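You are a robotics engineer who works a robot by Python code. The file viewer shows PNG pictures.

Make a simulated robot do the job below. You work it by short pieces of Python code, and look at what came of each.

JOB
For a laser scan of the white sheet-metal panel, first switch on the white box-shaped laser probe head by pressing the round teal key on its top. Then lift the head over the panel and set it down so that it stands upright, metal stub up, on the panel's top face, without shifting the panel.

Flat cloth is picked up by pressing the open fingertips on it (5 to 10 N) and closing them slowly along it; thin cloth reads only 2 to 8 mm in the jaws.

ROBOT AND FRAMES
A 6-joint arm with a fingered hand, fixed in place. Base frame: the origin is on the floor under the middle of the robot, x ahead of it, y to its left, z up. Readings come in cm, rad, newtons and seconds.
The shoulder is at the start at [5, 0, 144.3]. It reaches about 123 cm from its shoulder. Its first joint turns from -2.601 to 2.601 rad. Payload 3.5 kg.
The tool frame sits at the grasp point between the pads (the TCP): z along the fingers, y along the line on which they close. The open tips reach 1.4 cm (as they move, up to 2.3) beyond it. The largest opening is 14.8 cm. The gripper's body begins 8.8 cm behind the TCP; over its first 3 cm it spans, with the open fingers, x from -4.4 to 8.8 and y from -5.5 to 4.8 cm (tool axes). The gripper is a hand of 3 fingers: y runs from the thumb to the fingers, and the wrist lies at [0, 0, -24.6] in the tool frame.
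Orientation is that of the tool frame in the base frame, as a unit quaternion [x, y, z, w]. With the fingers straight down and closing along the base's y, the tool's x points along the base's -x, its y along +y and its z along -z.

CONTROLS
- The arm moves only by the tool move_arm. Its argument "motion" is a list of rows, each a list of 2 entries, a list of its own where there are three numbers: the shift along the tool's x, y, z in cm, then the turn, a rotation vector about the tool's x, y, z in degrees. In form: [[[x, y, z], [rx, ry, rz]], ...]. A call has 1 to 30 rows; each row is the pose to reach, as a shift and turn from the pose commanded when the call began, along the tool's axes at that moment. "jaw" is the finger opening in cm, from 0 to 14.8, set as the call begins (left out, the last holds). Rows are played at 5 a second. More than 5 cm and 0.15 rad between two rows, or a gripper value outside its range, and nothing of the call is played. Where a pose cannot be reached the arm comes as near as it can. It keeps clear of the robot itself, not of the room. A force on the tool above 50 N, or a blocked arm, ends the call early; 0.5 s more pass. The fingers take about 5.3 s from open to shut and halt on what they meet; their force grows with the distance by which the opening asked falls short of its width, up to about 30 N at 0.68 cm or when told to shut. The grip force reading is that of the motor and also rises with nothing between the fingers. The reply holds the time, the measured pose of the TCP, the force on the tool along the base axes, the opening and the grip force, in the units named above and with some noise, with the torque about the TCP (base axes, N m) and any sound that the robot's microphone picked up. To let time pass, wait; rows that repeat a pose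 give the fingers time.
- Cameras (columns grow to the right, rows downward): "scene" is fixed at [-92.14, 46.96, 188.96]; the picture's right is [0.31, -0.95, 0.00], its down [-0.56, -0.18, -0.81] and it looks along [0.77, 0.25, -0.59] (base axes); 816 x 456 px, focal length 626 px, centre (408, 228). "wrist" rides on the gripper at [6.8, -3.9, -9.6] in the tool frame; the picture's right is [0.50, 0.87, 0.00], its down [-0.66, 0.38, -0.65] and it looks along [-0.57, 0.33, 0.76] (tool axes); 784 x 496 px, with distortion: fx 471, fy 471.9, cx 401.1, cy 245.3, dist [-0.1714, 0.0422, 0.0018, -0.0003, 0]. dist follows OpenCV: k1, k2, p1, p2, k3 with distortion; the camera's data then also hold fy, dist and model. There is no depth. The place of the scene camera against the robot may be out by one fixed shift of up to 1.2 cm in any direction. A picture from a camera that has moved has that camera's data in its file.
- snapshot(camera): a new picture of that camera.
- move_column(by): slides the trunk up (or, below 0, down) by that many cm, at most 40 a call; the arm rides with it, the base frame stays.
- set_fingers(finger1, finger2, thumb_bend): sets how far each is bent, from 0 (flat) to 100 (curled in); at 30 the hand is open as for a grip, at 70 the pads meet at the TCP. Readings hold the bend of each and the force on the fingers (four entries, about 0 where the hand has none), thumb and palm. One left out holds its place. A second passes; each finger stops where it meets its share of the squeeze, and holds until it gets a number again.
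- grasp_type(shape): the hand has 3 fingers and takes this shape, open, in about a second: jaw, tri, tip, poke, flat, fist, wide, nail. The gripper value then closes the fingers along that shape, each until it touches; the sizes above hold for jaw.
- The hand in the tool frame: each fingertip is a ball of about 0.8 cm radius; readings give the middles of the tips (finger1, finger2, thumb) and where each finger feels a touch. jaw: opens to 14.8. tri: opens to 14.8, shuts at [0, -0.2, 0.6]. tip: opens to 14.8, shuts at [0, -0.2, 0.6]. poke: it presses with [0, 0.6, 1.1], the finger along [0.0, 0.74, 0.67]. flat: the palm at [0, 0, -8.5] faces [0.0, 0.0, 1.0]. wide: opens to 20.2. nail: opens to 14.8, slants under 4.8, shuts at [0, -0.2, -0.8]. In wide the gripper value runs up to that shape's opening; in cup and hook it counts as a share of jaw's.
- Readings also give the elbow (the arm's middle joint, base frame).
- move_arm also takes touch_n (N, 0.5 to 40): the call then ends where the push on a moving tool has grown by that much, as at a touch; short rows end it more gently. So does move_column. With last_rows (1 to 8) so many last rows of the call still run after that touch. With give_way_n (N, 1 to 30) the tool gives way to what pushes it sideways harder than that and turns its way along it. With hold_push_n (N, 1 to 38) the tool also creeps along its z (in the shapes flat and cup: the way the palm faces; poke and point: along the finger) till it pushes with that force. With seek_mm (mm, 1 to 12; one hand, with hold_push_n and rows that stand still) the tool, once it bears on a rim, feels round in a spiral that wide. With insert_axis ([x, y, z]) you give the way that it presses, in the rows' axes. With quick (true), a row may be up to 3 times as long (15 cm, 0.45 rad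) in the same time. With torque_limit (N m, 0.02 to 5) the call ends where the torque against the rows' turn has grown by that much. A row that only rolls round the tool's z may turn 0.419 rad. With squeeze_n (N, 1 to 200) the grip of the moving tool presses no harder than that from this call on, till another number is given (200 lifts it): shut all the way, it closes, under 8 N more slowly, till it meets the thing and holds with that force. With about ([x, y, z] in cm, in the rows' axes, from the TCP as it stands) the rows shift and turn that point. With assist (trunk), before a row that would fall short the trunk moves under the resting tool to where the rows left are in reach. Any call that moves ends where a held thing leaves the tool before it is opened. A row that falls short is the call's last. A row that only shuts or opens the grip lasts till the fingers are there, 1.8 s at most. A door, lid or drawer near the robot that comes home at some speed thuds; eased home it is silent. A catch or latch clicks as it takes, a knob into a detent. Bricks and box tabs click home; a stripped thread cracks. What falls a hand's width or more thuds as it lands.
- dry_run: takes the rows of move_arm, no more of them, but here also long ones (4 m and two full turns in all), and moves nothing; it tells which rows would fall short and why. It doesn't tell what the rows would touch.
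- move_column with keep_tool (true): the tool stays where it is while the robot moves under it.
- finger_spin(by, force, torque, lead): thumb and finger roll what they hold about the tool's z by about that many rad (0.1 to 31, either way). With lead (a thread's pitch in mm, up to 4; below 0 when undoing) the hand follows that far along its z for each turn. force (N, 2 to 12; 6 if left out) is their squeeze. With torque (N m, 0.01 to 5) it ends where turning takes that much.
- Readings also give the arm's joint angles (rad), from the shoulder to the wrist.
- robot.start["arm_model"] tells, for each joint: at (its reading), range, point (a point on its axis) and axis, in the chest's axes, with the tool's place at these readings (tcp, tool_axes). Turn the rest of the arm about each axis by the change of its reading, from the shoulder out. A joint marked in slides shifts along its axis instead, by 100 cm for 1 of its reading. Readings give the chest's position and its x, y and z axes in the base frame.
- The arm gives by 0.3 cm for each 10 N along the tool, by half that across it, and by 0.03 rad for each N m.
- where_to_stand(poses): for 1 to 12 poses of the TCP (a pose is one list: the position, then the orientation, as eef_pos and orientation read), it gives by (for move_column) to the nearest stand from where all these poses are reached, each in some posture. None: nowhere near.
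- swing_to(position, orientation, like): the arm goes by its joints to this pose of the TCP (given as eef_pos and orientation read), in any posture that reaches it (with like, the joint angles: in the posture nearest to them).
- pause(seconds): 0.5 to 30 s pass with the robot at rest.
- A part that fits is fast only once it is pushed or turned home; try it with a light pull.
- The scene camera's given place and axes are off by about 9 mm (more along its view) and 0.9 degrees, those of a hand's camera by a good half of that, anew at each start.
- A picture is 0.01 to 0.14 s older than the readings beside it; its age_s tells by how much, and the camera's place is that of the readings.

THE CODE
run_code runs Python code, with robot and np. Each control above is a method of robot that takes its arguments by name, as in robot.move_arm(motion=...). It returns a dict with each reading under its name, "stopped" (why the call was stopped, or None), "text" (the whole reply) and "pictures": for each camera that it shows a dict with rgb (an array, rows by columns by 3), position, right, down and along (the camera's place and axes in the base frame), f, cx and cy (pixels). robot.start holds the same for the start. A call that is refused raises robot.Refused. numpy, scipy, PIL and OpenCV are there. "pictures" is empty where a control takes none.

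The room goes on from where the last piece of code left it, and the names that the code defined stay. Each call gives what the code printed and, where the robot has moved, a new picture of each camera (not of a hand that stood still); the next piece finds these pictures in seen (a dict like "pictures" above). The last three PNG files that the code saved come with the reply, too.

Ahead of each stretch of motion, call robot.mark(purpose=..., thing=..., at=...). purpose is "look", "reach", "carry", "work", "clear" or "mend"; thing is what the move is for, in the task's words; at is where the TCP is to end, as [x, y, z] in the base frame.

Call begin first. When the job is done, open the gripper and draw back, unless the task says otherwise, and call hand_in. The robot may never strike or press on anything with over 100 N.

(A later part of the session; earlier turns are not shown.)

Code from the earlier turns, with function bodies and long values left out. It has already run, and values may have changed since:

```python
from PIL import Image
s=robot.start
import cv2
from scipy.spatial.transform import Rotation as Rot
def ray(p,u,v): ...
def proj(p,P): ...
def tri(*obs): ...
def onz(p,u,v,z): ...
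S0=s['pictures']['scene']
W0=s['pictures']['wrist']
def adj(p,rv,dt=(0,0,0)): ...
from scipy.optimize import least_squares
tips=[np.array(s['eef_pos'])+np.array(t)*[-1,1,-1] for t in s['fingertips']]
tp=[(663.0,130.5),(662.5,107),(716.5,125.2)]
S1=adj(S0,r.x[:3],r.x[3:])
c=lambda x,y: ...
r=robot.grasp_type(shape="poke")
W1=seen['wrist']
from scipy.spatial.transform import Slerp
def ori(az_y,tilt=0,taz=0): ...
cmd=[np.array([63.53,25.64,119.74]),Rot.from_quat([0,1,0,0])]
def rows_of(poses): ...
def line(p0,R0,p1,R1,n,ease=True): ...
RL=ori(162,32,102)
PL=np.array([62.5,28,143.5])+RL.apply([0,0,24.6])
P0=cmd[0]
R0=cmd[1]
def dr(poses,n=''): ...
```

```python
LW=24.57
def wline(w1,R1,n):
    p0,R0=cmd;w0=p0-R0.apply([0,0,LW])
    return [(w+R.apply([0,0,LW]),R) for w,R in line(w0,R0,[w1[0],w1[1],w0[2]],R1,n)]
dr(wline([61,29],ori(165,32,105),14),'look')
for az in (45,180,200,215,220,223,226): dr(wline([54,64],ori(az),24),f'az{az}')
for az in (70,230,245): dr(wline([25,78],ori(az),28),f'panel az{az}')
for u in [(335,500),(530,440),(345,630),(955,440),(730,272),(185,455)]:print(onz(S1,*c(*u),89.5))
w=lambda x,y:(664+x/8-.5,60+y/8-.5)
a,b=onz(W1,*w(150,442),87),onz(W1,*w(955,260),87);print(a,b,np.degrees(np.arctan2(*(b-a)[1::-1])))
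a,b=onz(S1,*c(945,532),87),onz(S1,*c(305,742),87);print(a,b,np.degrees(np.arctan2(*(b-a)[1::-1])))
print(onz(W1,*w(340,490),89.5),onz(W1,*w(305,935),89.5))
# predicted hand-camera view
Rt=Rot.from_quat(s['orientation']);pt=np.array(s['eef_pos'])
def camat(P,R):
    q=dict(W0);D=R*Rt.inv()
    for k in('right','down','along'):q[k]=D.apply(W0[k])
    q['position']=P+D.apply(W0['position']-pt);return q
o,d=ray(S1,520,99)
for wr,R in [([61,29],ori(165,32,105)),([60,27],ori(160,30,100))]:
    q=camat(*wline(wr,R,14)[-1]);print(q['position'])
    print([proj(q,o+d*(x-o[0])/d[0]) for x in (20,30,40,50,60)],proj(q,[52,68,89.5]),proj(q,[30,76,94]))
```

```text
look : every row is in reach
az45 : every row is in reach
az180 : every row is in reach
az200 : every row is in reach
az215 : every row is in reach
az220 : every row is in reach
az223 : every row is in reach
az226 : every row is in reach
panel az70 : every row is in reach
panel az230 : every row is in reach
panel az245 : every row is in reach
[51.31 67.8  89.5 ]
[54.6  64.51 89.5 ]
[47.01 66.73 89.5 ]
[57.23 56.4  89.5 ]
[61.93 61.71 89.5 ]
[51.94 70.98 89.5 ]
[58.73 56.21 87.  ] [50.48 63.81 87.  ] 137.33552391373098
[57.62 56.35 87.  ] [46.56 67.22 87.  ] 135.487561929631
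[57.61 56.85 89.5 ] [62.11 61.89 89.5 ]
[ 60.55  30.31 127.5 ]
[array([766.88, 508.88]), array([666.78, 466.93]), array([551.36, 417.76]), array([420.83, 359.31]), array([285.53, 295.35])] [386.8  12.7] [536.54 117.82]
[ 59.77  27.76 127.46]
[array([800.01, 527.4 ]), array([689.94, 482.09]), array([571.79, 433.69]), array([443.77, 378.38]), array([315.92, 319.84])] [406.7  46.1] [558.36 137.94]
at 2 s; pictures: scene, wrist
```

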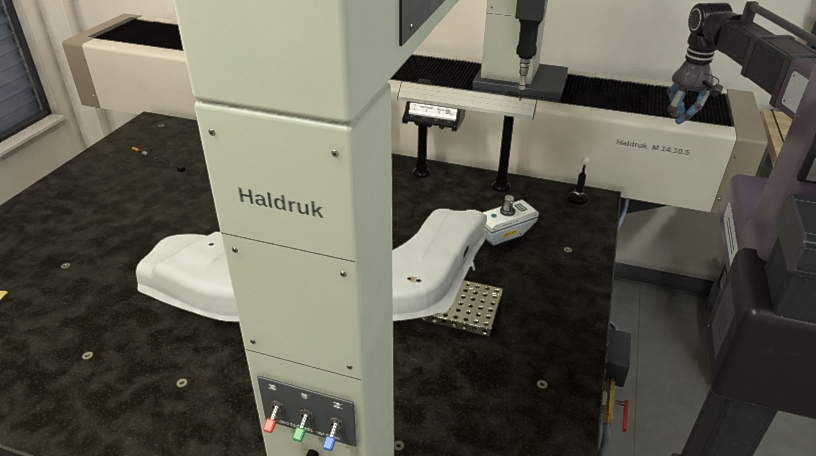

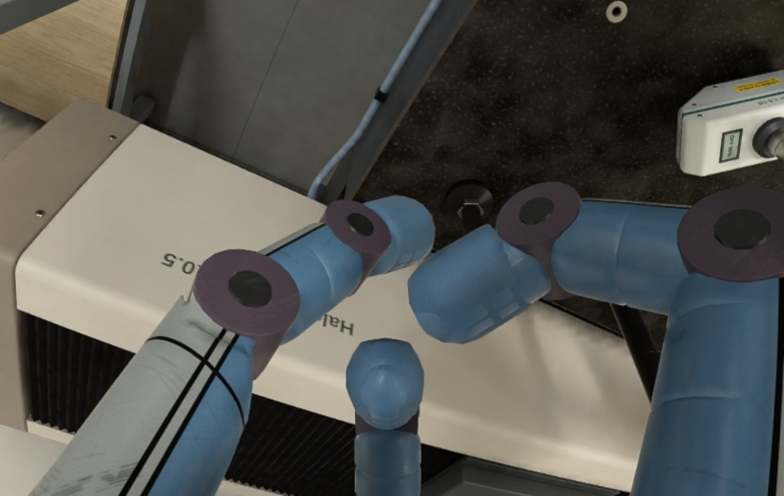

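```python
def go(poses,**kw):
    r=robot.move_arm(motion=rows_of(poses),**kw)
    if r['stopped']: cmd[:]=[np.array(r['eef_pos']),Rot.from_quat(r['orientation'])]
    else: cmd[:]=[np.array(poses[-1][0]),poses[-1][1]]
    print(r['text']);return r
ps=wline([59.5,28],ori(163,30,103),14)
dr(ps)
robot.mark(purpose="look",thing="stylus hanging over the way to the probe head",at=list(map(float,ps[-1][0])))
r=go(ps);print(cmd[0])
```

```text
: every row is in reach
time: 5.0
eef_pos: [56.82, 40.0, 123.0]
orientation: [-0.574, 0.776, 0.239, 0.104]
contact_force: [-0.4, 0.4, 0.2]
moment: [0.03, 0.01, -0.01]
gripper_width: 0.0
grasp_force: 0.0
shape: poke
bend: [78.0, 78.0, 91.0]
finger forces: [0.0, 0.0, 0.0, 0.0, 0.0, 0.0]
fingertips: [[1.63, 1.01, -3.21], [-1.59, 0.86, -3.15], [0.08, -0.01, 0.54]]
joint angles: [-0.473, 0.0, 0.087, 0.087, 0.515, -1.449, -2.403]
elbow: [51.13, 23.32, 144.26]
joints allow a turn about the tool's z of: [5.411, -0.524]
trunk travel left (down, up): [-95.8, 1.2]
chest position: [0.1, -0.02, 144.39]
chest axes: [[1.0, 0.0, -0.0001], [0.0, 1.0, -0.0001], [0.0001, 0.0001, 1.0]]
[ 56.74  39.97 123.03]
at 5 s; pictures: scene, wrist
```

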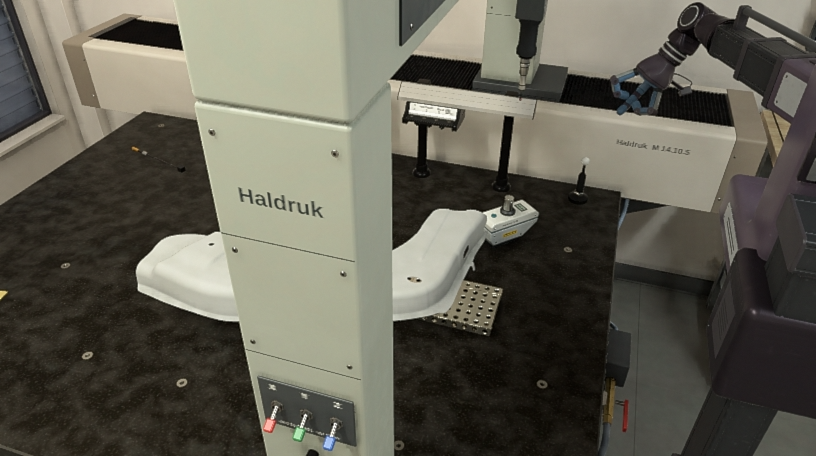

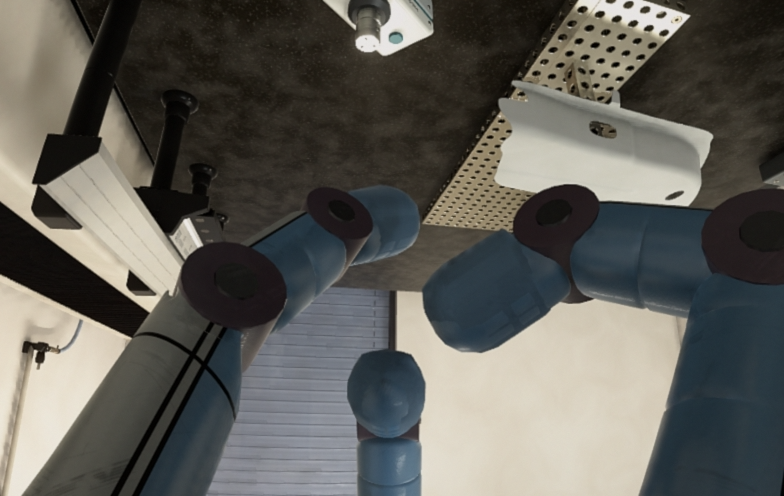

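```python
from PIL import ImageDraw
W2=seen['wrist']
def zoom(p,box,k,name,pts=(),rot=False):
    I=Image.fromarray(p['rgb']).crop(box).resize((int((box[2]-box[0])*k),int((box[3]-box[1])*k)),Image.BICUBIC);D=ImageDraw.Draw(I)
    for P,t in pts:
        u=(proj(p,P)+.5-box[:2])*k;D.ellipse([u[0]-3,u[1]-3,u[0]+3,u[1]+3],outline='red');D.text((u[0]+5,u[1]),str(t),fill='red')
    I.save(name)
o,d=ray(S1,520,99)
zoom(W2,(0,0,784,496),2,'a.png',[(o+d*(x-o[0])/d[0],x) for x in range(20,85,5)])
zoom(W2,(480,60,730,220),6,'b.png')
print('key',tri((S1,*c(335,500)),(W2,396,38)),'stub',tri((S1,*c(550,245)),(W2,367,43)))
print('hole',tri((S1,414,279),(W2,675,195)),'slot',tri((S1,466,251.5),(W2,602,129)))
print('plate',tri((S1,502.5,288),(W2,690,14)))
```

```text
key (array([50.79, 67.7 , 89.82]), [0.05, 0.05]) stub (array([54.42, 64.49, 94.2 ]), [0.08, 0.08])
hole (array([ 7.03, 77.03, 99.76]), [0.19, 0.19]) slot (array([24.56, 69.53, 96.22]), [0.05, 0.05])
plate (array([20.83, 57.75, 89.34]), [2.02, 2.02])
at 5 s; pictures: a.png, b.png
```

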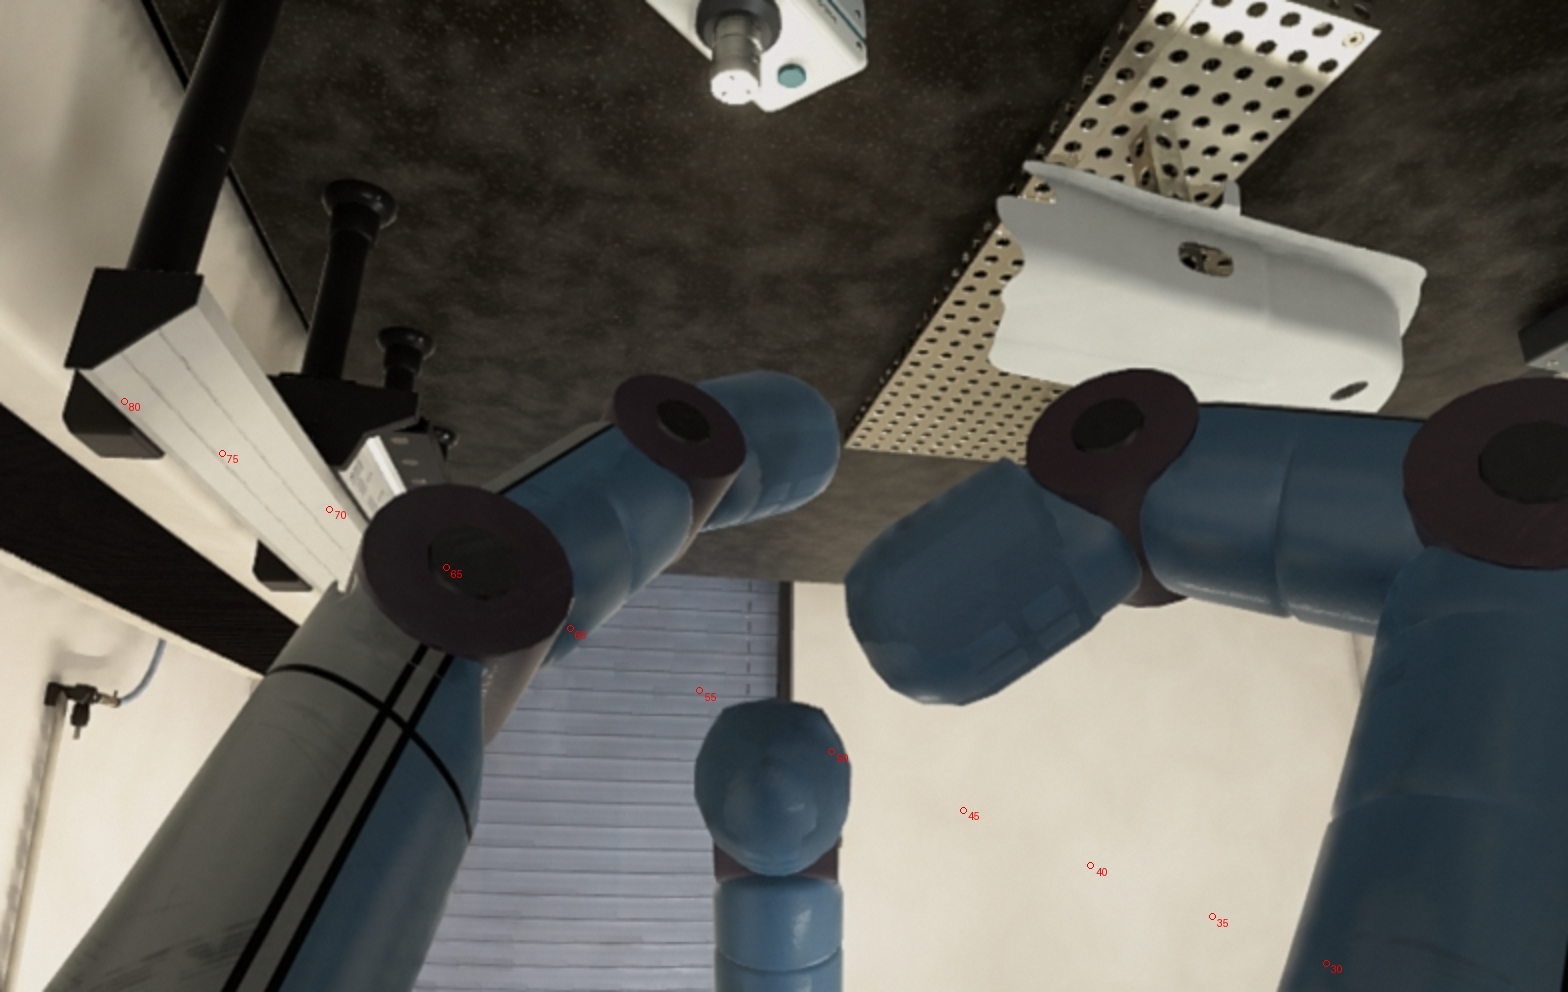

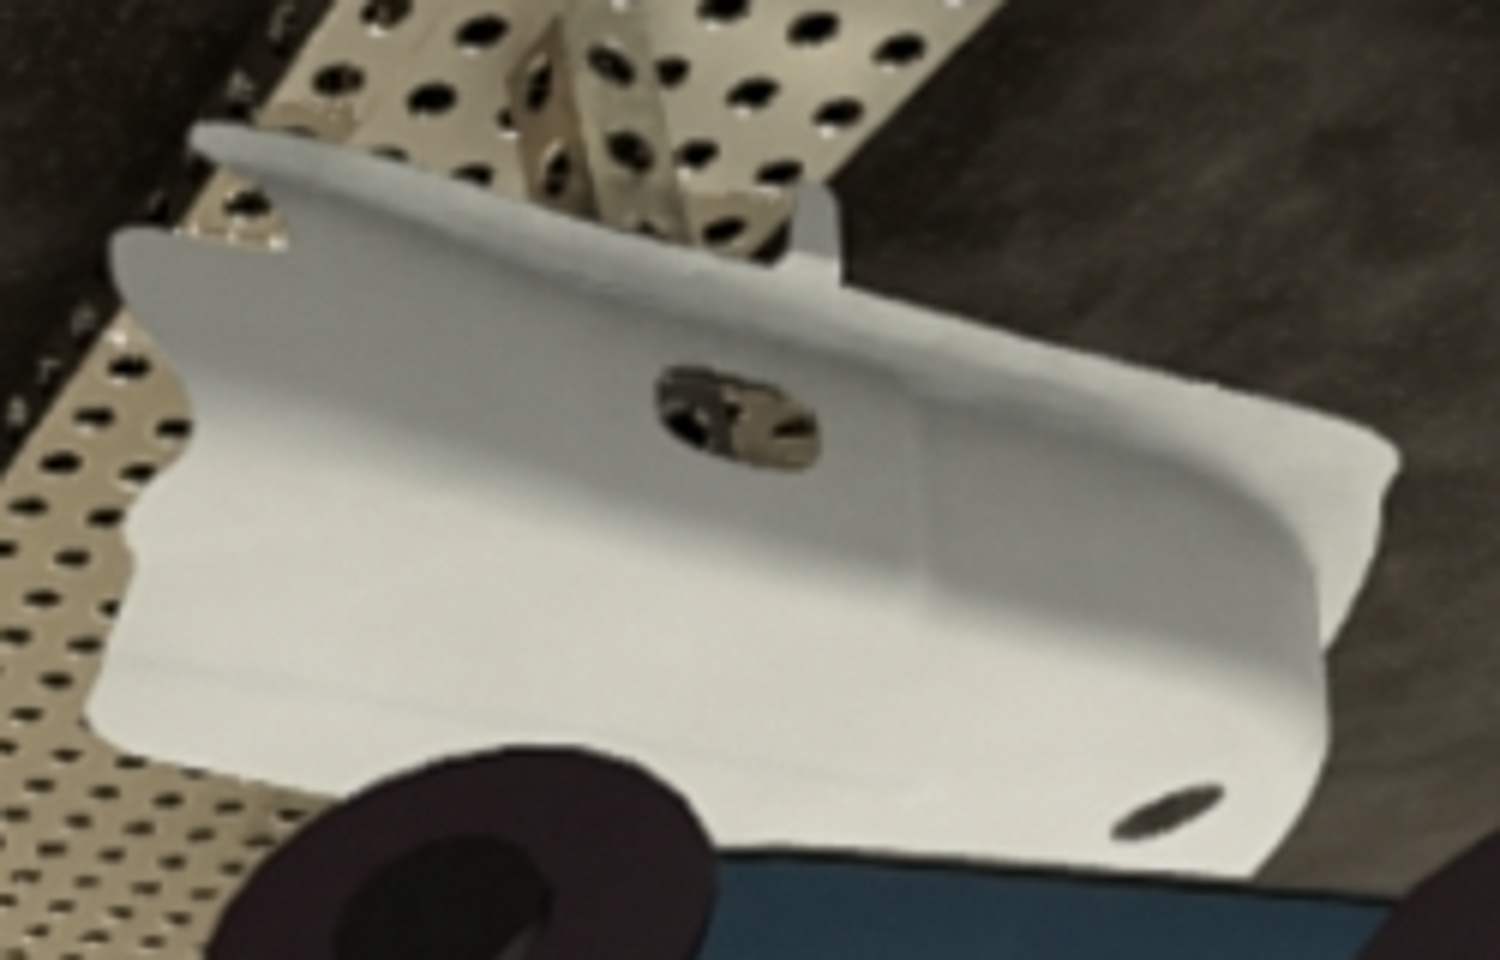

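```python
for wr,R in [([58.5,29],ori(185,38,125)),([58.5,29],ori(188,42,128)),([58.5,29],ori(190,40,130)),([58.5,29],ori(188,40,122))]:
    ps=wline(wr,R,6);dr(ps);q=camat(*ps[-1]);print(q['position'],ps[-1][0])
    print([(x,proj(q,o+d*(x-o[0])/d[0]).round()) for x in (-10,0,10,20,31,52,66)],proj(q,[30,76,100]),proj(q,[7,77,100]),proj(q,[10,100,100]))
print(onz(W2,762,165,86),onz(W2,762,165,80))
```

```text
: every row is in reach
[ 56.63  31.51 127.73] [ 49.82  41.39 124.95]
[(-10, array([711., 521.])), (0, array([668., 504.])), (10, array([614., 483.])), (20, array([545., 456.])), (31, array([446., 414.])), (52, array([172., 284.])), (66, array([-51., 165.]))] [370.25 103.76] [497.48 149.46] [394.94 185.14]
 : every row is in reach
[ 55.79  32.31 127.99] [ 48.38  41.96 126.05]
[(-10, array([677., 483.])), (0, array([637., 468.])), (10, array([585., 447.])), (20, array([518., 420.])), (31, array([419., 378.])), (52, array([133., 244.])), (66, array([-125.,  115.]))] [344.6   61.73] [474.84 112.64] [369.92 148.21]
 : every row is in reach
[ 56.05  31.78 127.85] [ 48.35  41.1  125.49]
[(-10, array([658., 499.])), (0, array([618., 484.])), (10, array([566., 464.])), (20, array([499., 437.])), (31, array([400., 396.])), (52, array([117., 262.])), (66, array([-146.,  129.]))] [329.39  81.76] [457.46 132.61] [353.78 166.32]
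 : every row is in reach
[ 57.13  32.54 127.87] [ 50.13  42.39 125.49]
[(-10, array([689., 523.])), (0, array([649., 504.])), (10, array([599., 480.])), (20, array([534., 448.])), (31, array([440., 399.])), (52, array([173., 250.])), (66, array([-51., 112.]))] [381.94  82.55] [505.08 139.07] [398.05 167.54]
[-26.13  83.62  86.  ] [-38.51  91.58  80.  ]
at 5 s; pictures: scene, wrist
```

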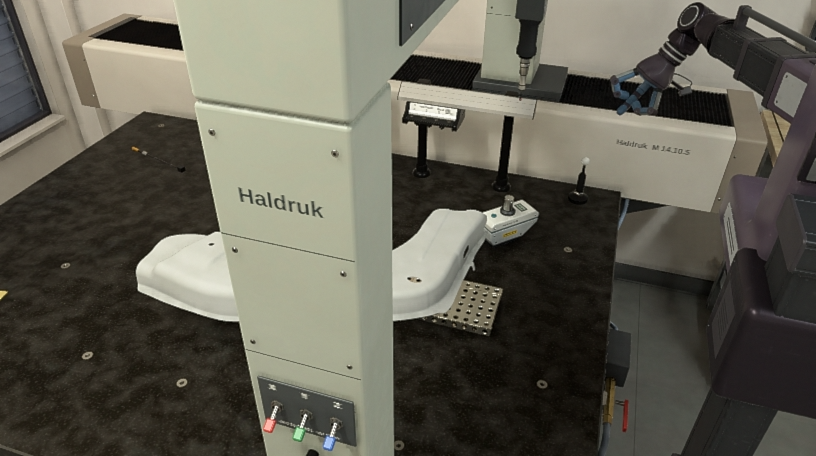

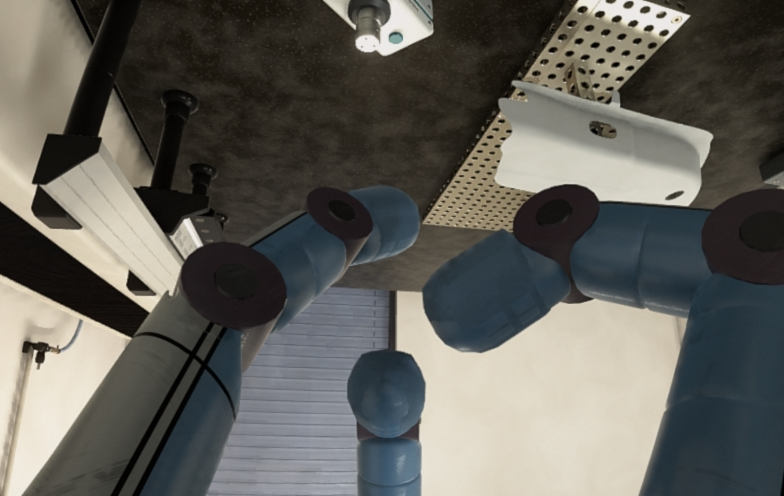

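```python
ps=wline([59,29],ori(187,41,127),6)
robot.mark(purpose="look",thing="stylus hanging over the way to the panel",at=list(map(float,ps[-1][0])))
r=go(ps)
```

```text
time: 6.8
eef_pos: [49.29, 41.87, 125.84]
orientation: [0.702, -0.62, -0.344, -0.073]
contact_force: [-0.5, -0.1, 0.2]
moment: [0.0, 0.0, -0.03]
gripper_width: 0.0
grasp_force: 0.1
shape: poke
bend: [78.0, 78.0, 91.0]
finger forces: [0.0, 0.0, 0.1, 0.0, 0.0, 0.1]
fingertips: [[1.63, 1.01, -3.21], [-1.59, 0.86, -3.15], [0.08, -0.01, 0.54]]
joint angles: [-0.492, 0.0, 0.086, 0.086, 0.712, -1.669, -2.738]
elbow: [50.34, 24.02, 144.17]
joints allow a turn about the tool's z of: [5.585, -0.175]
trunk travel left (down, up): [-95.8, 1.2]
chest position: [0.08, -0.02, 144.34]
chest axes: [[1.0, 0.0, 0.0001], [0.0, 1.0, -0.0001], [-0.0001, 0.0001, 1.0]]
at 7 s; pictures: scene, wrist
```

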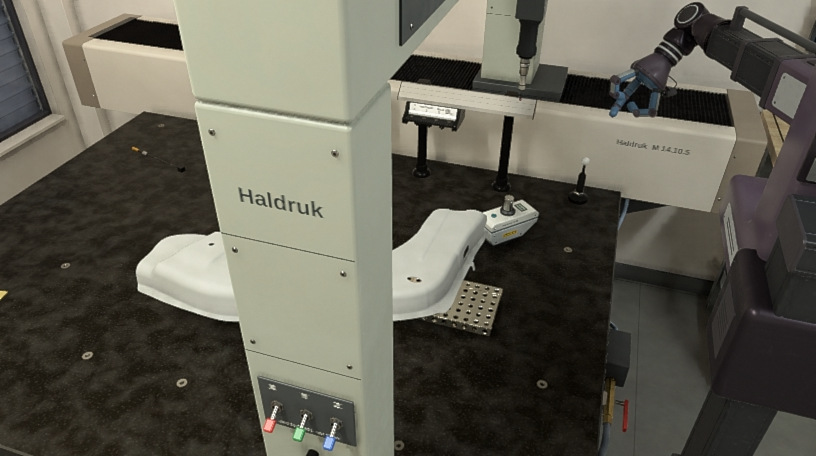

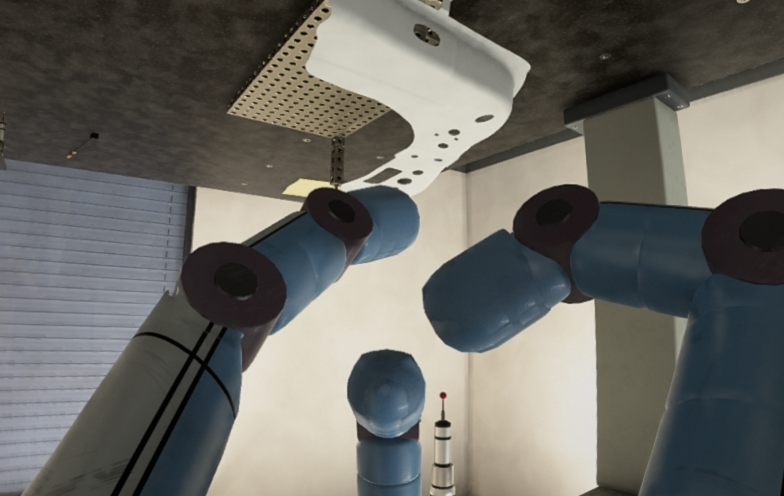

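```python
W3=seen['wrist']
print('stylus',tri((S1,520,98.5),(W3,443,395)))
print('hole',tri((S1,414,279),(W2,675,195),(W3,484,118.5)),'slot',tri((S1,466,251.5),(W2,602,129),(W3,426,35)))
zoom(W3,(280,0,540,210),5,'a.png')
def ortho(p,z,x0,x1,y0,y1,k):
    xs,ys=np.meshgrid(np.arange(x0,x1,1/k),np.arange(y1,y0,-1/k))
    uv=proj(p,np.c_[xs.ravel(),ys.ravel(),np.full(xs.size,z)]).reshape(*xs.shape,2).astype(np.float32)
    I=Image.fromarray(cv2.remap(p['rgb'],uv[...,0],uv[...,1],cv2.INTER_CUBIC));D=ImageDraw.Draw(I)
    for x in range(x0,x1,5):
        D.text(((x-x0)*k,0),str(x),fill='red')
        for y in range(y0,y1,5):D.ellipse([(x-x0)*k-1,(y1-y)*k-1,(x-x0)*k+1,(y1-y)*k+1],fill='red');D.text((0,(y1-y)*k),str(y),fill='red')
    return np.array(I)
Image.fromarray(np.hstack([ortho(p,99.8,-5,45,60,110,11) for p in (S1,W2,W3)])).save('b.png')
wr=np.array([63.55,25.64,144.3]);ax=np.array([.916,.401,0])
zoom(S0,(670,0,816,130),8,'c.png',[(wr-ax*a+[0,0,h],f'{a},{h}') for a in (0,10,20,30) for h in (0,4,8,12)])
```

```text
stylus (array([ 29.78,  61.59, 134.62]), [0.11, 0.11])
hole (array([ 7.15, 77.04, 99.64]), [0.22, 0.23, 0.18]) slot (array([24.64, 69.55, 96.16]), [0.04, 0.11, 0.1])
at 7 s; pictures: a.png, b.png, c.png
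```

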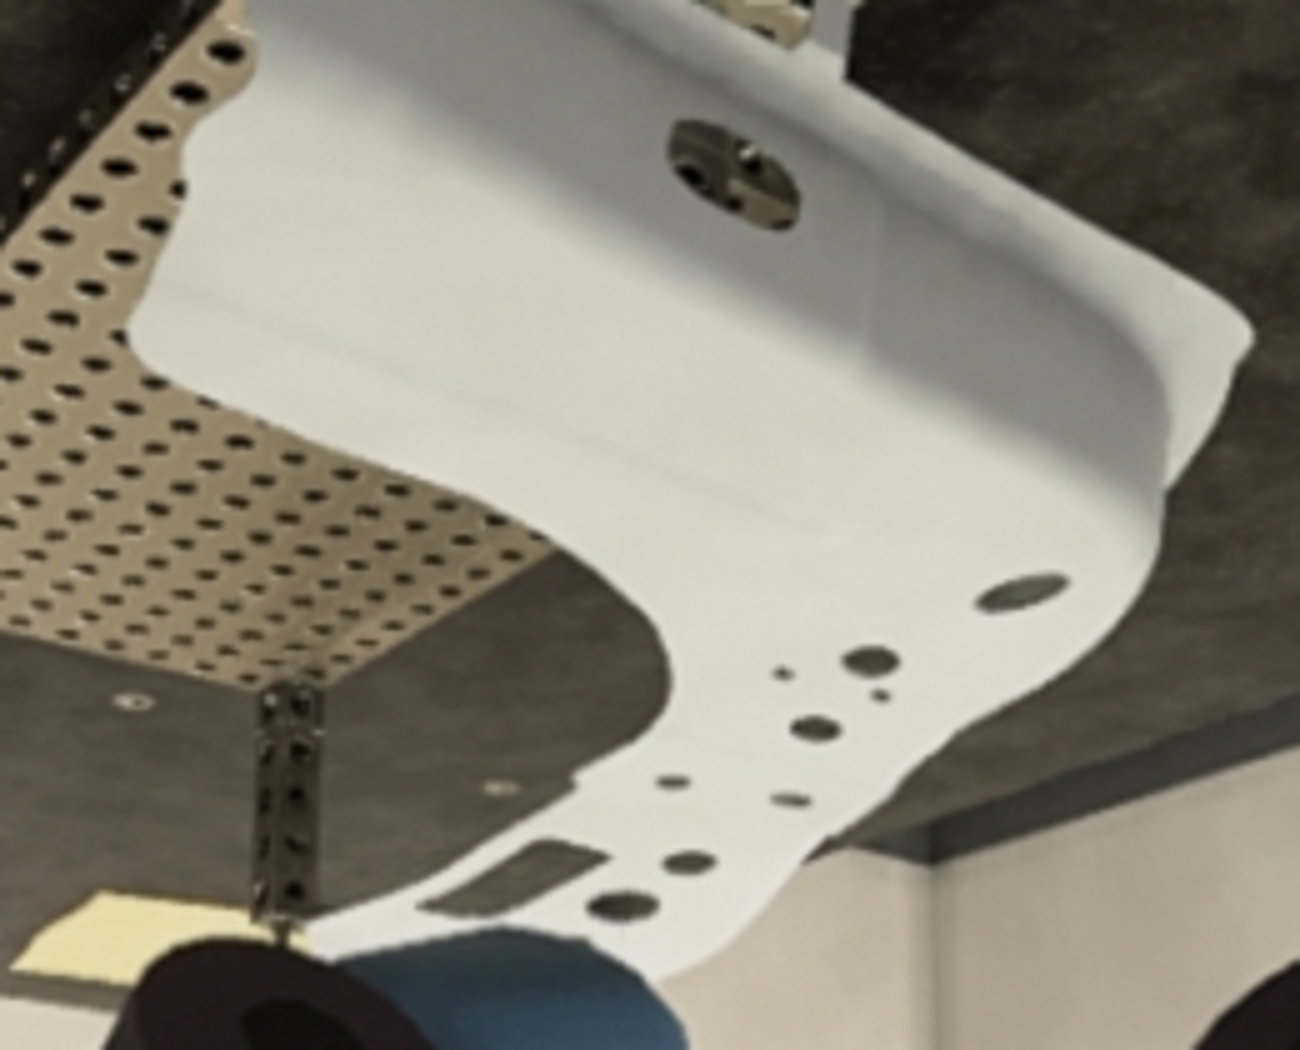

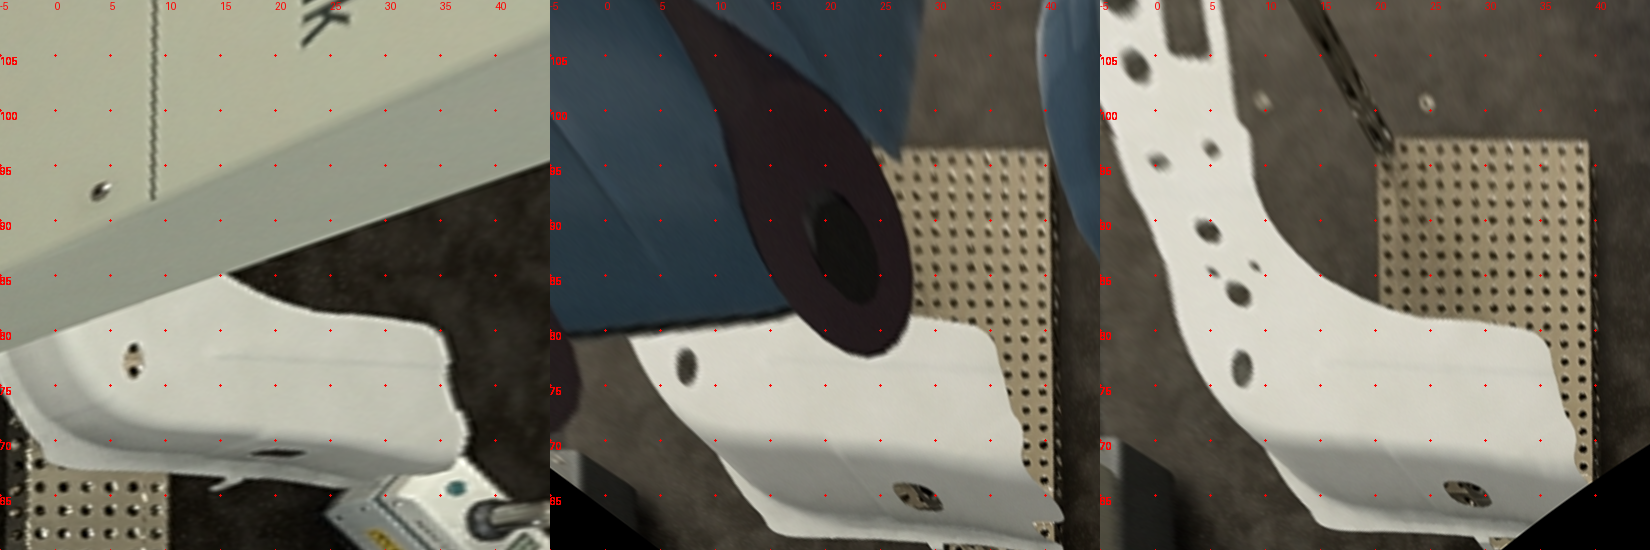

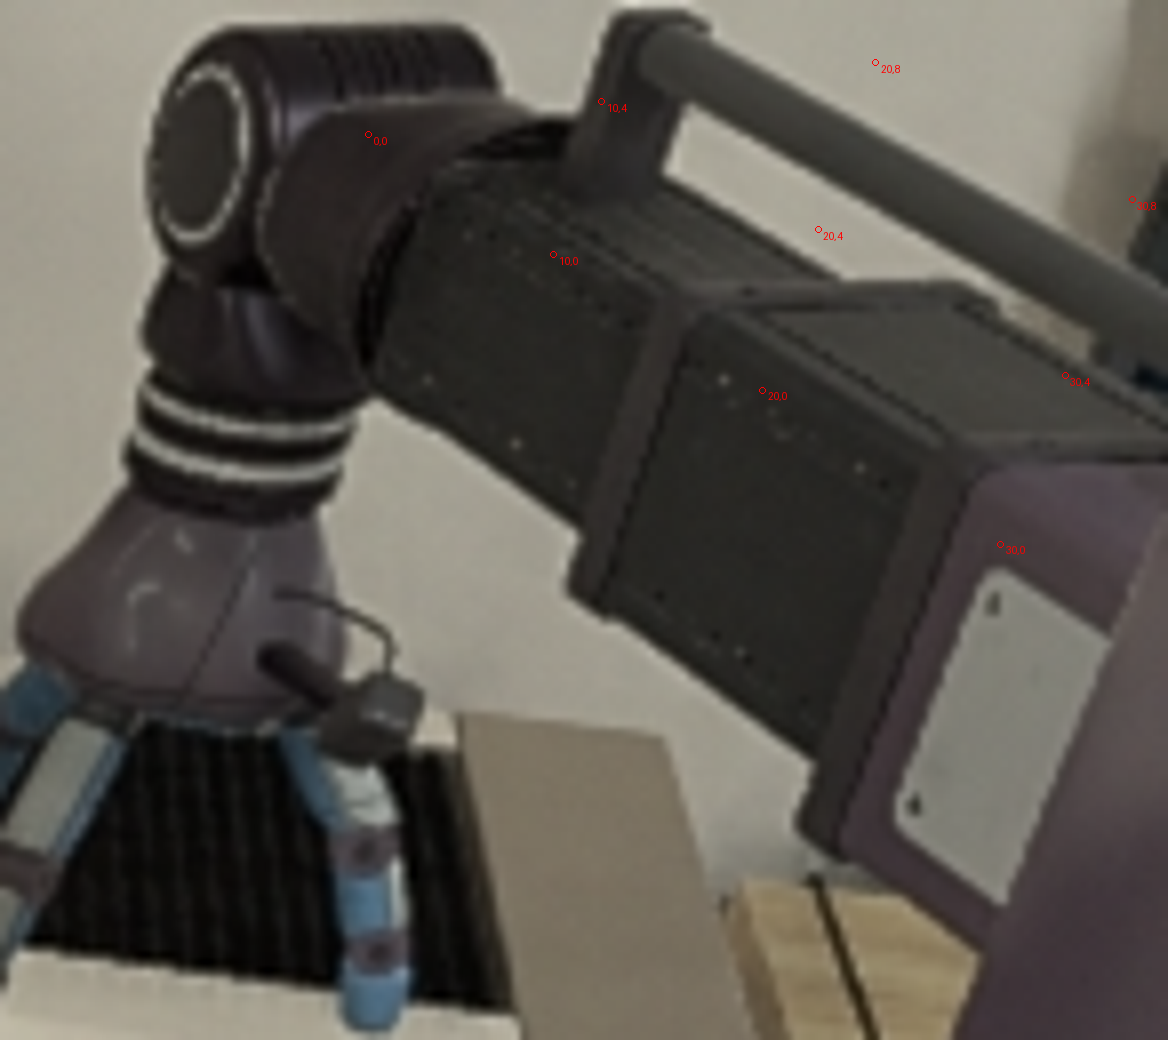

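```python
STY=np.array([29.8,61.6,134.6])
def col(by,**kw):
    z0=robot.last_chest if hasattr(robot,'last_chest') else None
    r=robot.move_column(by=float(by),**kw)
    if r['stopped']: cmd[0]=np.array([cmd[0][0],cmd[0][1],r['eef_pos'][2]])
    else: cmd[0]=cmd[0]+[0,0,by]
    print(r['text']);return r
robot.mark(purpose="reach",thing="round teal key on the laser probe head",at=[50.8,67.7,99.2])
r=col(-20.5)
ps=wline([50.8,67.7],ori(198),14);dr(ps)
print([p.round(1) for p,R in ps])
if 'every row' in robot.dry_run(motion=rows_of(ps))['text']:
    W4=robot.snapshot(camera='wrist')['pictures']['wrist'];zoom(W4,(0,0,784,496),2,'a.png')
    r=go(ps)
```

```text
time: 9.7
eef_pos: [49.21, 41.83, 105.28]
orientation: [0.701, -0.621, -0.344, -0.071]
contact_force: [-0.6, -0.1, 0.8]
moment: [0.02, 0.02, -0.01]
gripper_width: 0.0
grasp_force: 0.1
shape: poke
bend: [78.0, 78.0, 91.0]
finger forces: [0.0, 0.1, 0.1, 0.0, 0.0, 0.0]
fingertips: [[1.63, 1.01, -3.21], [-1.59, 0.86, -3.15], [0.08, -0.01, 0.54]]
joint angles: [-0.49, 0.0, 0.086, 0.086, 0.71, -1.67, -2.735]
elbow: [49.88, 24.23, 123.61]
trunk travel left (down, up): [-75.3, 21.7]
chest position: [0.03, 0.06, 123.8]
chest axes: [[1.0, 0.0, 0.0001], [0.0, 1.0, -0.0001], [-0.0001, 0.0001, 1.0]]
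 : every row is in reach
[array([ 49.2,  43. , 104.8]), array([ 49.2,  44.5, 104.2]), array([ 49.1,  46.3, 103.5]), array([ 49.1,  48.3, 102.8]), array([ 49.2,  50.5, 102.1]), array([ 49.3,  52.7, 101.4]), array([ 49.4,  55. , 100.8]), array([ 49.6,  57.2, 100.3]), array([49.8, 59.4, 99.9]), array([50. , 61.5, 99.6]), array([50.2, 63.5, 99.4]), array([50.4, 65.2, 99.3]), array([50.6, 66.6, 99.3]), array([50.8, 67.7, 99.2])]
time: 12.9
eef_pos: [50.68, 67.66, 99.19]
orientation: [0.808, -0.589, 0.0, 0.001]
contact_force: [1.1, -0.1, -0.3]
moment: [-0.06, 0.0, -0.02]
gripper_width: 0.0
grasp_force: 0.1
shape: poke
bend: [78.0, 78.0, 91.0]
finger forces: [0.0, 0.0, 0.0, 0.1, 0.1, 0.0]
fingertips: [[1.63, 1.01, -3.21], [-1.59, 0.86, -3.15], [0.08, -0.01, 0.54]]
joint angles: [-0.976, 0.0, 0.188, 0.188, 0.0, -1.571, -2.477]
elbow: [45.45, 59.39, 123.58]
joints allow a turn about the tool's z of: [5.411, -0.524]
trunk travel left (down, up): [-75.3, 21.7]
chest position: [0.04, 0.08, 123.75]
chest axes: [[1.0, 0.0, 0.0], [0.0, 1.0, -0.0002], [0.0, 0.0002, 1.0]]
at 13 s; pictures: scene, wrist, a.png
```

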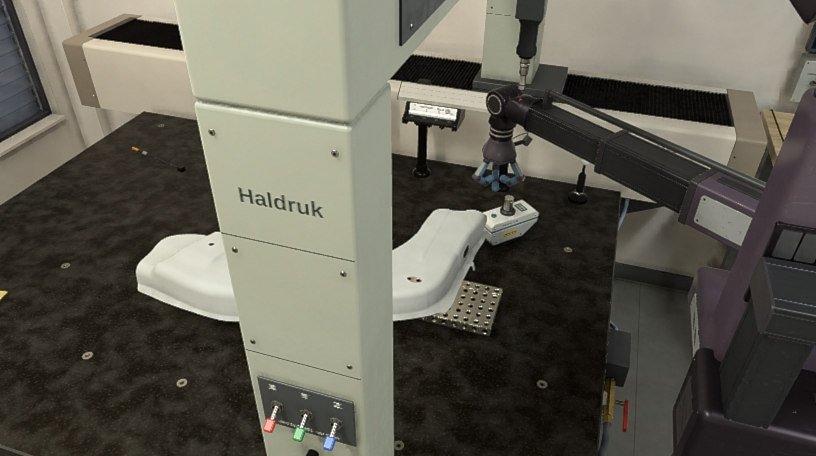

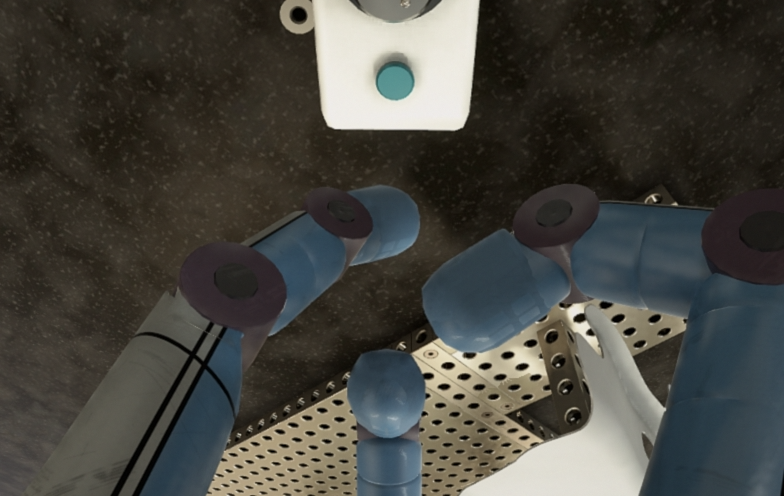

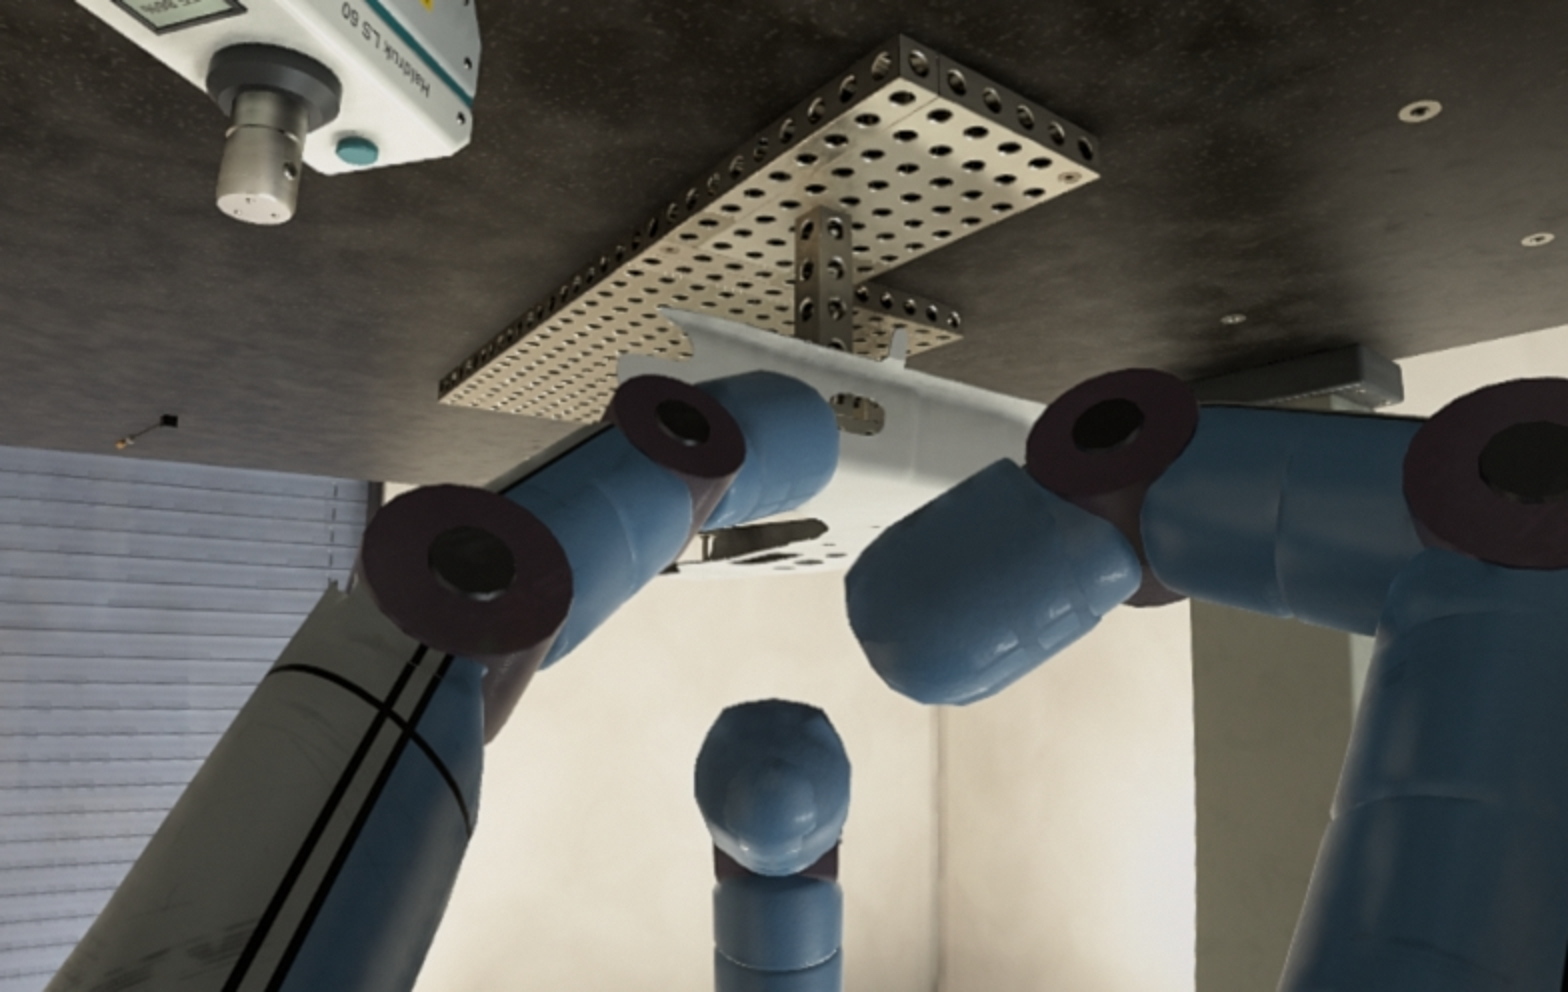

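```python
W5=seen['wrist']
def teal(p,u,v,rad):
    a=p['rgb'].astype(int);m=(a[...,1]-a[...,0]>25)&(a[...,2]-a[...,0]>20)
    yy,xx=np.nonzero(m);k=(abs(xx-u)<rad)&(abs(yy-v)<rad);return xx[k].mean(),yy[k].mean(),xx[k].min(),xx[k].max(),yy[k].min(),yy[k].max()
print(teal(W5,396,81,30),teal(W4,178,75,15),teal(W2,396,38,10))
cams=dict(S=S0,W0=W0,W1=W1,W2=W2,W3=W3,W4=W4,W5=W5)
obs={'key':dict(S=c(335,497),W2=(395.6,38.4),W4=(178,76),W5=(395.5,81.5)),
'stub':dict(S=c(550,245),W2=(367,43),W4=(127,103)),
'hole':dict(S=(414,279),W2=(674.3,195),W3=(484,118.2)),
'slot':dict(S=(466,251.5),W2=(602.6,129.2),W3=(426.3,34.5),W4=(428,206.5)),
'sty':dict(S=(520,98.5),W3=(443,395)),
'ball':dict(S=(585.3,160.5),W0=(481.7,274.7)),
'ins':dict(S=(567.5,249),W0=(616.5,11.5)),
'disp':dict(S=c(712,382),W1=(730.6,145.2)),
'label':dict(S=c(560,752),W1=(757,85)),
'pl1':dict(S=(502.5,288),W4=(450.5,38),W5=(660,203)),
'pl2':dict(S=(491,327.5),W2=(690,15),W4=(549.5,87)),
'pl3':dict(W2=(422.5,222.5),W3=(227,113),W4=(219,201))}
del obs['pl1']['W5']
def wadj(p,x):
    M=np.c_[p['right'],p['down'],p['along']];return adj(p,M@x[:3],M@x[3:6])
def cam(n,x): return adj(S0,x[:3],x[3:6]) if n=='S' else wadj(cams[n],x[6:12])
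def BA():
    names=list(obs)
    X0=np.r_[np.zeros(12),np.concatenate([tri(*[(S1 if n=='S' else cams[n],*u) for n,u in obs[k].items()])[0] for k in names])]
    def f(x):
        C={n:cam(n,x) for n in cams};e=[]
        for i,k in enumerate(names):
            for n,u in obs[k].items():e+=list((proj(C[n],x[12+3*i:15+3*i])-u)/(0.6 if n=='S' else 1.2))
        for P,u in zip(tips,tp):e+=list((proj(C['S'],P)-u)/0.8)
        return np.r_[e,x[:3]/.009,x[3:6]/.7,x[6:9]/.006,x[9:12]/.3]
    r=least_squares(f,X0);sd=np.sqrt(np.diag(np.linalg.inv(r.jac.T@r.jac)))
    print(r.cost,r.x[:12]*([57]*3+[1]*3+[57]*3+[1]*3))
    for i,k in enumerate(names):print(k,r.x[12+3*i:15+3*i],sd[12+3*i:15+3*i])
    return r.x,{k:r.x[12+3*i:15+3*i] for i,k in enumerate(names)}
X,PT=BA()
C5=cam('W5',X);C4=cam('W4',X);C3=cam('W3',X);C2=cam('W2',X);CS=cam('S',X)
Rn=Rot.from_quat(r['orientation']);tipsn=[np.array(r['eef_pos'])+Rn.apply(t) for t in r['fingertips']]
zoom(C5,(200,0,600,496),2.2,'a.png',[(t,i) for i,t in enumerate(tipsn)]+[([*tipsn[2][:2],PT['key'][2]],'below')])
print([proj(W5,t) for t in tipsn],[proj(C5,t) for t in tipsn])
print('post',onz(C4,410,103,82.5),onz(C4,398,110,82.5),onz(C4,425,110,82.5),'post2',onz(C3,338,137,80),onz(C3,338,137,82.5),'plate',onz(C4,481,169,82.5),onz(C3,338,138,82.5))
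```

```text
(np.float64(394.7771689497717), np.float64(81.48493150684932), np.int64(376), np.int64(413), np.int64(64), np.int64(99)) (np.float64(178.56741573033707), np.float64(76.00561797752809), np.int64(169), np.int64(188), np.int64(71), np.int64(81)) (np.float64(395.85714285714283), np.float64(38.25974025974026), np.int64(390), np.int64(401), np.int64(35), np.int64(42))
8.823201200087839 [-0.25 -0.15 -0.27 -0.15 -0.12  0.27  0.44 -0.13 -0.15 -0.11  0.12  0.54]
key [51.17 67.74 89.53] [0.14 0.16 0.21]
stub [54.68 64.61 93.88] [0.16 0.21 0.2 ]
hole [ 7.5  77.26 99.12] [0.23 0.24 0.25]
slot [24.87 69.69 95.79] [0.18 0.21 0.21]
sty [ 30.04  61.69 134.32] [0.28 0.2  0.19]
ball [82.52 46.2  93.61] [0.39 0.22 0.34]
ins [55.25 46.29 79.53] [0.22 0.2  0.28]
disp [58.06 61.32 89.01] [0.23 0.23 0.24]
label [51.68 62.76 83.86] [0.22 0.24 0.24]
pl1 [29.88 60.35 82.29] [0.19 0.22 0.21]
pl2 [14.96 60.27 82.42] [0.21 0.22 0.21]
pl3 [ 28.98 137.16  82.08] [0.6  1.92 0.77]
[array([483.7 , 304.38]), array([397.67, 378.33]), array([401.26, 221.67])] [array([495.54, 305.47]), array([403.1 , 383.57]), array([406.73, 219.67])]
post [24.69 73.04 82.5 ] [24.66 75.46 82.5 ] [22.05 73.46 82.5 ] post2 [ -2.71 140.41  80.  ] [  0.37 134.78  82.5 ] plate [-0.35 85.53 82.5 ] [  0.02 135.4   82.5 ]
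at 13 s; pictures: a.png
```

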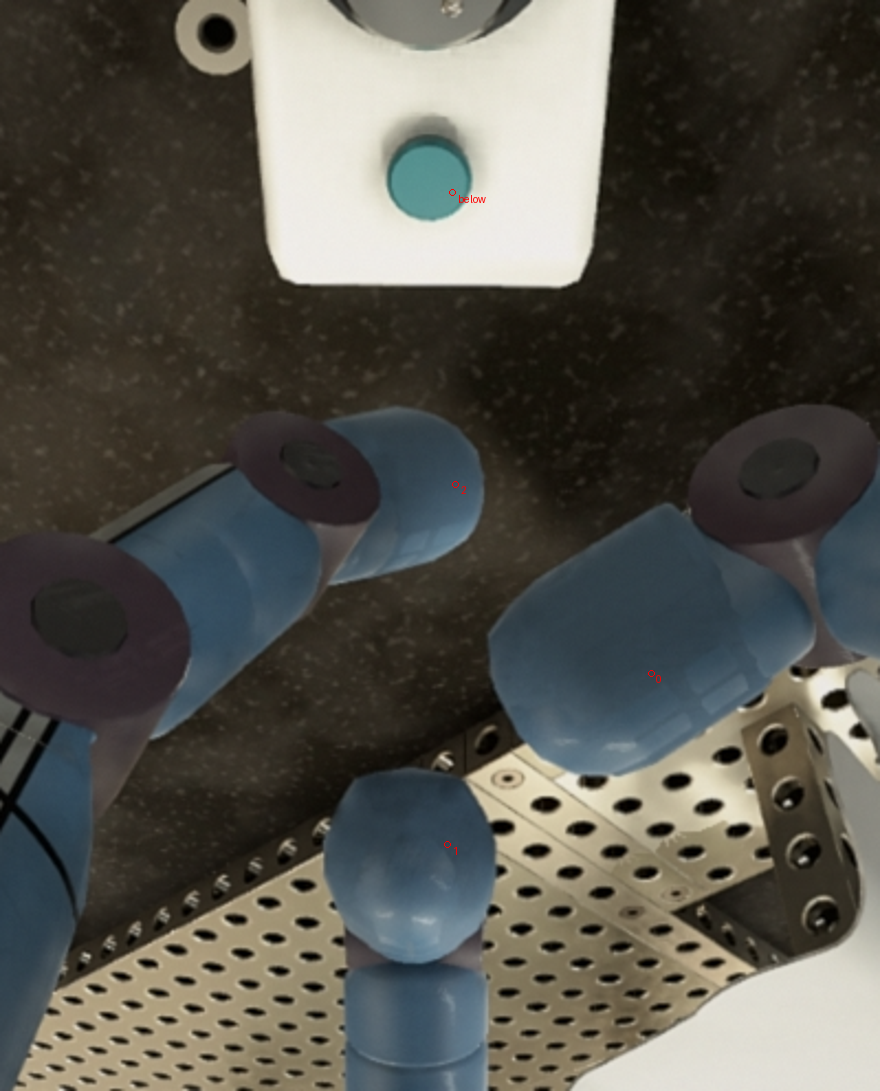

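```python
fo=[('W0',pt+Rt.apply([-7.1,4.1,.6]),(392,396)),('W5',tipsn[2],(388,218)),('W5',tipsn[1],(386,385)),('W5',tipsn[0],(474,301))]
def BA():
    names=list(obs)
    X0=np.r_[np.zeros(12),np.concatenate([tri(*[(S1 if n=='S' else cams[n],*u) for n,u in obs[k].items()])[0] for k in names])]
    def f(x):
        C={n:cam(n,x) for n in cams};e=[]
        for i,k in enumerate(names):
            P=x[12+3*i:15+3*i]
            for n,u in obs[k].items():e+=list((proj(C[n],P)-u)/(0.6 if n=='S' else np.hypot(1.2,471*.06/np.linalg.norm(X0[12+3*i:15+3*i]-cams[n]['position']))))
        for P,u in zip(tips,tp):e+=list((proj(C['S'],P)-u)/0.8)
        for n,P,u in fo:e+=list((proj(C[n],P)-u)/([1.5,4] if n=='W0' else 5))
        return np.r_[e,x[:3]/.009,x[3:6]/.7,x[6:9]/.006,x[9:12]/.3]
    r=least_squares(f,X0);sd=np.sqrt(np.diag(np.linalg.inv(r.jac.T@r.jac)))
    print(r.cost,r.x[:12]*([57]*3+[1]*3+[57]*3+[1]*3))
    for i,k in enumerate(names):print(k,r.x[12+3*i:15+3*i],sd[12+3*i:15+3*i])
    return r.x,{k:r.x[12+3*i:15+3*i] for i,k in enumerate(names)}
obs['key']['W5']=(394.8,83)
X,PT=BA()
C5=cam('W5',X);C4=cam('W4',X);C3=cam('W3',X);C2=cam('W2',X);CS=cam('S',X);C1=cam('W1',X)
print(tipsn[2],onz(C5,394.8,83,PT['key'][2]))
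z5=lambda x,y:(200+x/2.2-.5,y/2.2-.5)
zt=PT['key'][2]-.5
L=[onz(C5,*z5(*u),zt) for u in [(249,10),(262,190),(613,10),(598,190)]];print(L,np.linalg.norm(L[0]-L[2]),np.linalg.norm(L[1]-L[3]))
a,b=[onz(C5,*z5(*u),zt-1) for u in [(295,284),(565,287)]];print(a,b,np.degrees(np.arctan2(*(b-a)[1::-1])))
```

```text
12.090217085793839 [-0.38 -0.24 -0.14 -0.19 -0.31 -0.08  0.58 -0.24 -0.32  0.28  0.15  0.58]
key [50.93 67.56 89.52] [0.1  0.1  0.16]
stub [54.44 64.46 93.88] [0.13 0.19 0.16]
hole [ 7.41 77.05 98.96] [0.23 0.21 0.21]
slot [24.72 69.48 95.71] [0.17 0.18 0.17]
sty [ 29.66  61.6  134.26] [0.23 0.2  0.15]
ball [82.04 46.19 93.85] [0.31 0.2  0.31]
ins [55.04 46.25 79.72] [0.18 0.17 0.26]
disp [57.82 61.23 89.11] [0.19 0.2  0.23]
label [51.47 62.65 83.95] [0.19 0.2  0.23]
pl1 [29.75 60.14 82.27] [0.18 0.18 0.18]
pl2 [14.9  60.05 82.36] [0.2  0.18 0.18]
pl3 [ 29.01 136.61  82.08] [0.6  1.93 0.77]
[50.71 67.59 98.65] [50.91 67.53 89.52]
[array([55.38, 67.8 , 89.02]), array([52.89, 70.15, 89.02]), array([51.05, 63.01, 89.02]), array([48.52, 65.3 , 89.02])] 6.460982019446345 6.527821025995132
[50.81 71.6  88.02] [46.86 67.32 88.02] -132.68765129187955
at 13 s; pictures: none, as the robot has not moved
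```

```python
robot.mark(purpose="work",thing="round teal key on the laser probe head",at=[50.8,67.7,90.3])
r=col(-9.0,touch_n=7)
print([k for k in r if k not in s])
```

```text
time: 18.5
eef_pos: [50.84, 67.45, 90.83]
orientation: [0.808, -0.589, -0.001, -0.001]
contact_force: [-0.8, -0.9, 3.1]
moment: [0.0, 0.02, 0.01]
gripper_width: 0.0
grasp_force: 0.1
shape: poke
bend: [78.0, 78.0, 90.0]
finger forces: [0.0, 0.1, 0.0, 0.1, 2.9, 0.0]
fingertips: [[1.63, 1.01, -3.21], [-1.59, 0.86, -3.15], [-0.06, 0.13, 0.51]]
touch: [-, -, [0.21, 0.36, 1.31]]
joint angles: [-0.974, 0.0, 0.188, 0.188, 0.0, -1.569, -2.478]
elbow: [45.3, 59.18, 115.39]
trunk travel left (down, up): [-67.0, 30.0]
chest position: [-0.04, -0.08, 115.39]
chest axes: [[1.0, 0.0, 0.0003], [0.0, 1.0, 0.0002], [-0.0003, -0.0002, 1.0]]
heard: click
stopped: the force on the tool changed by as much as was asked; the commanded pose is now the measured one
['touch', 'heard']
at 18 s; pictures: scene, wrist
```

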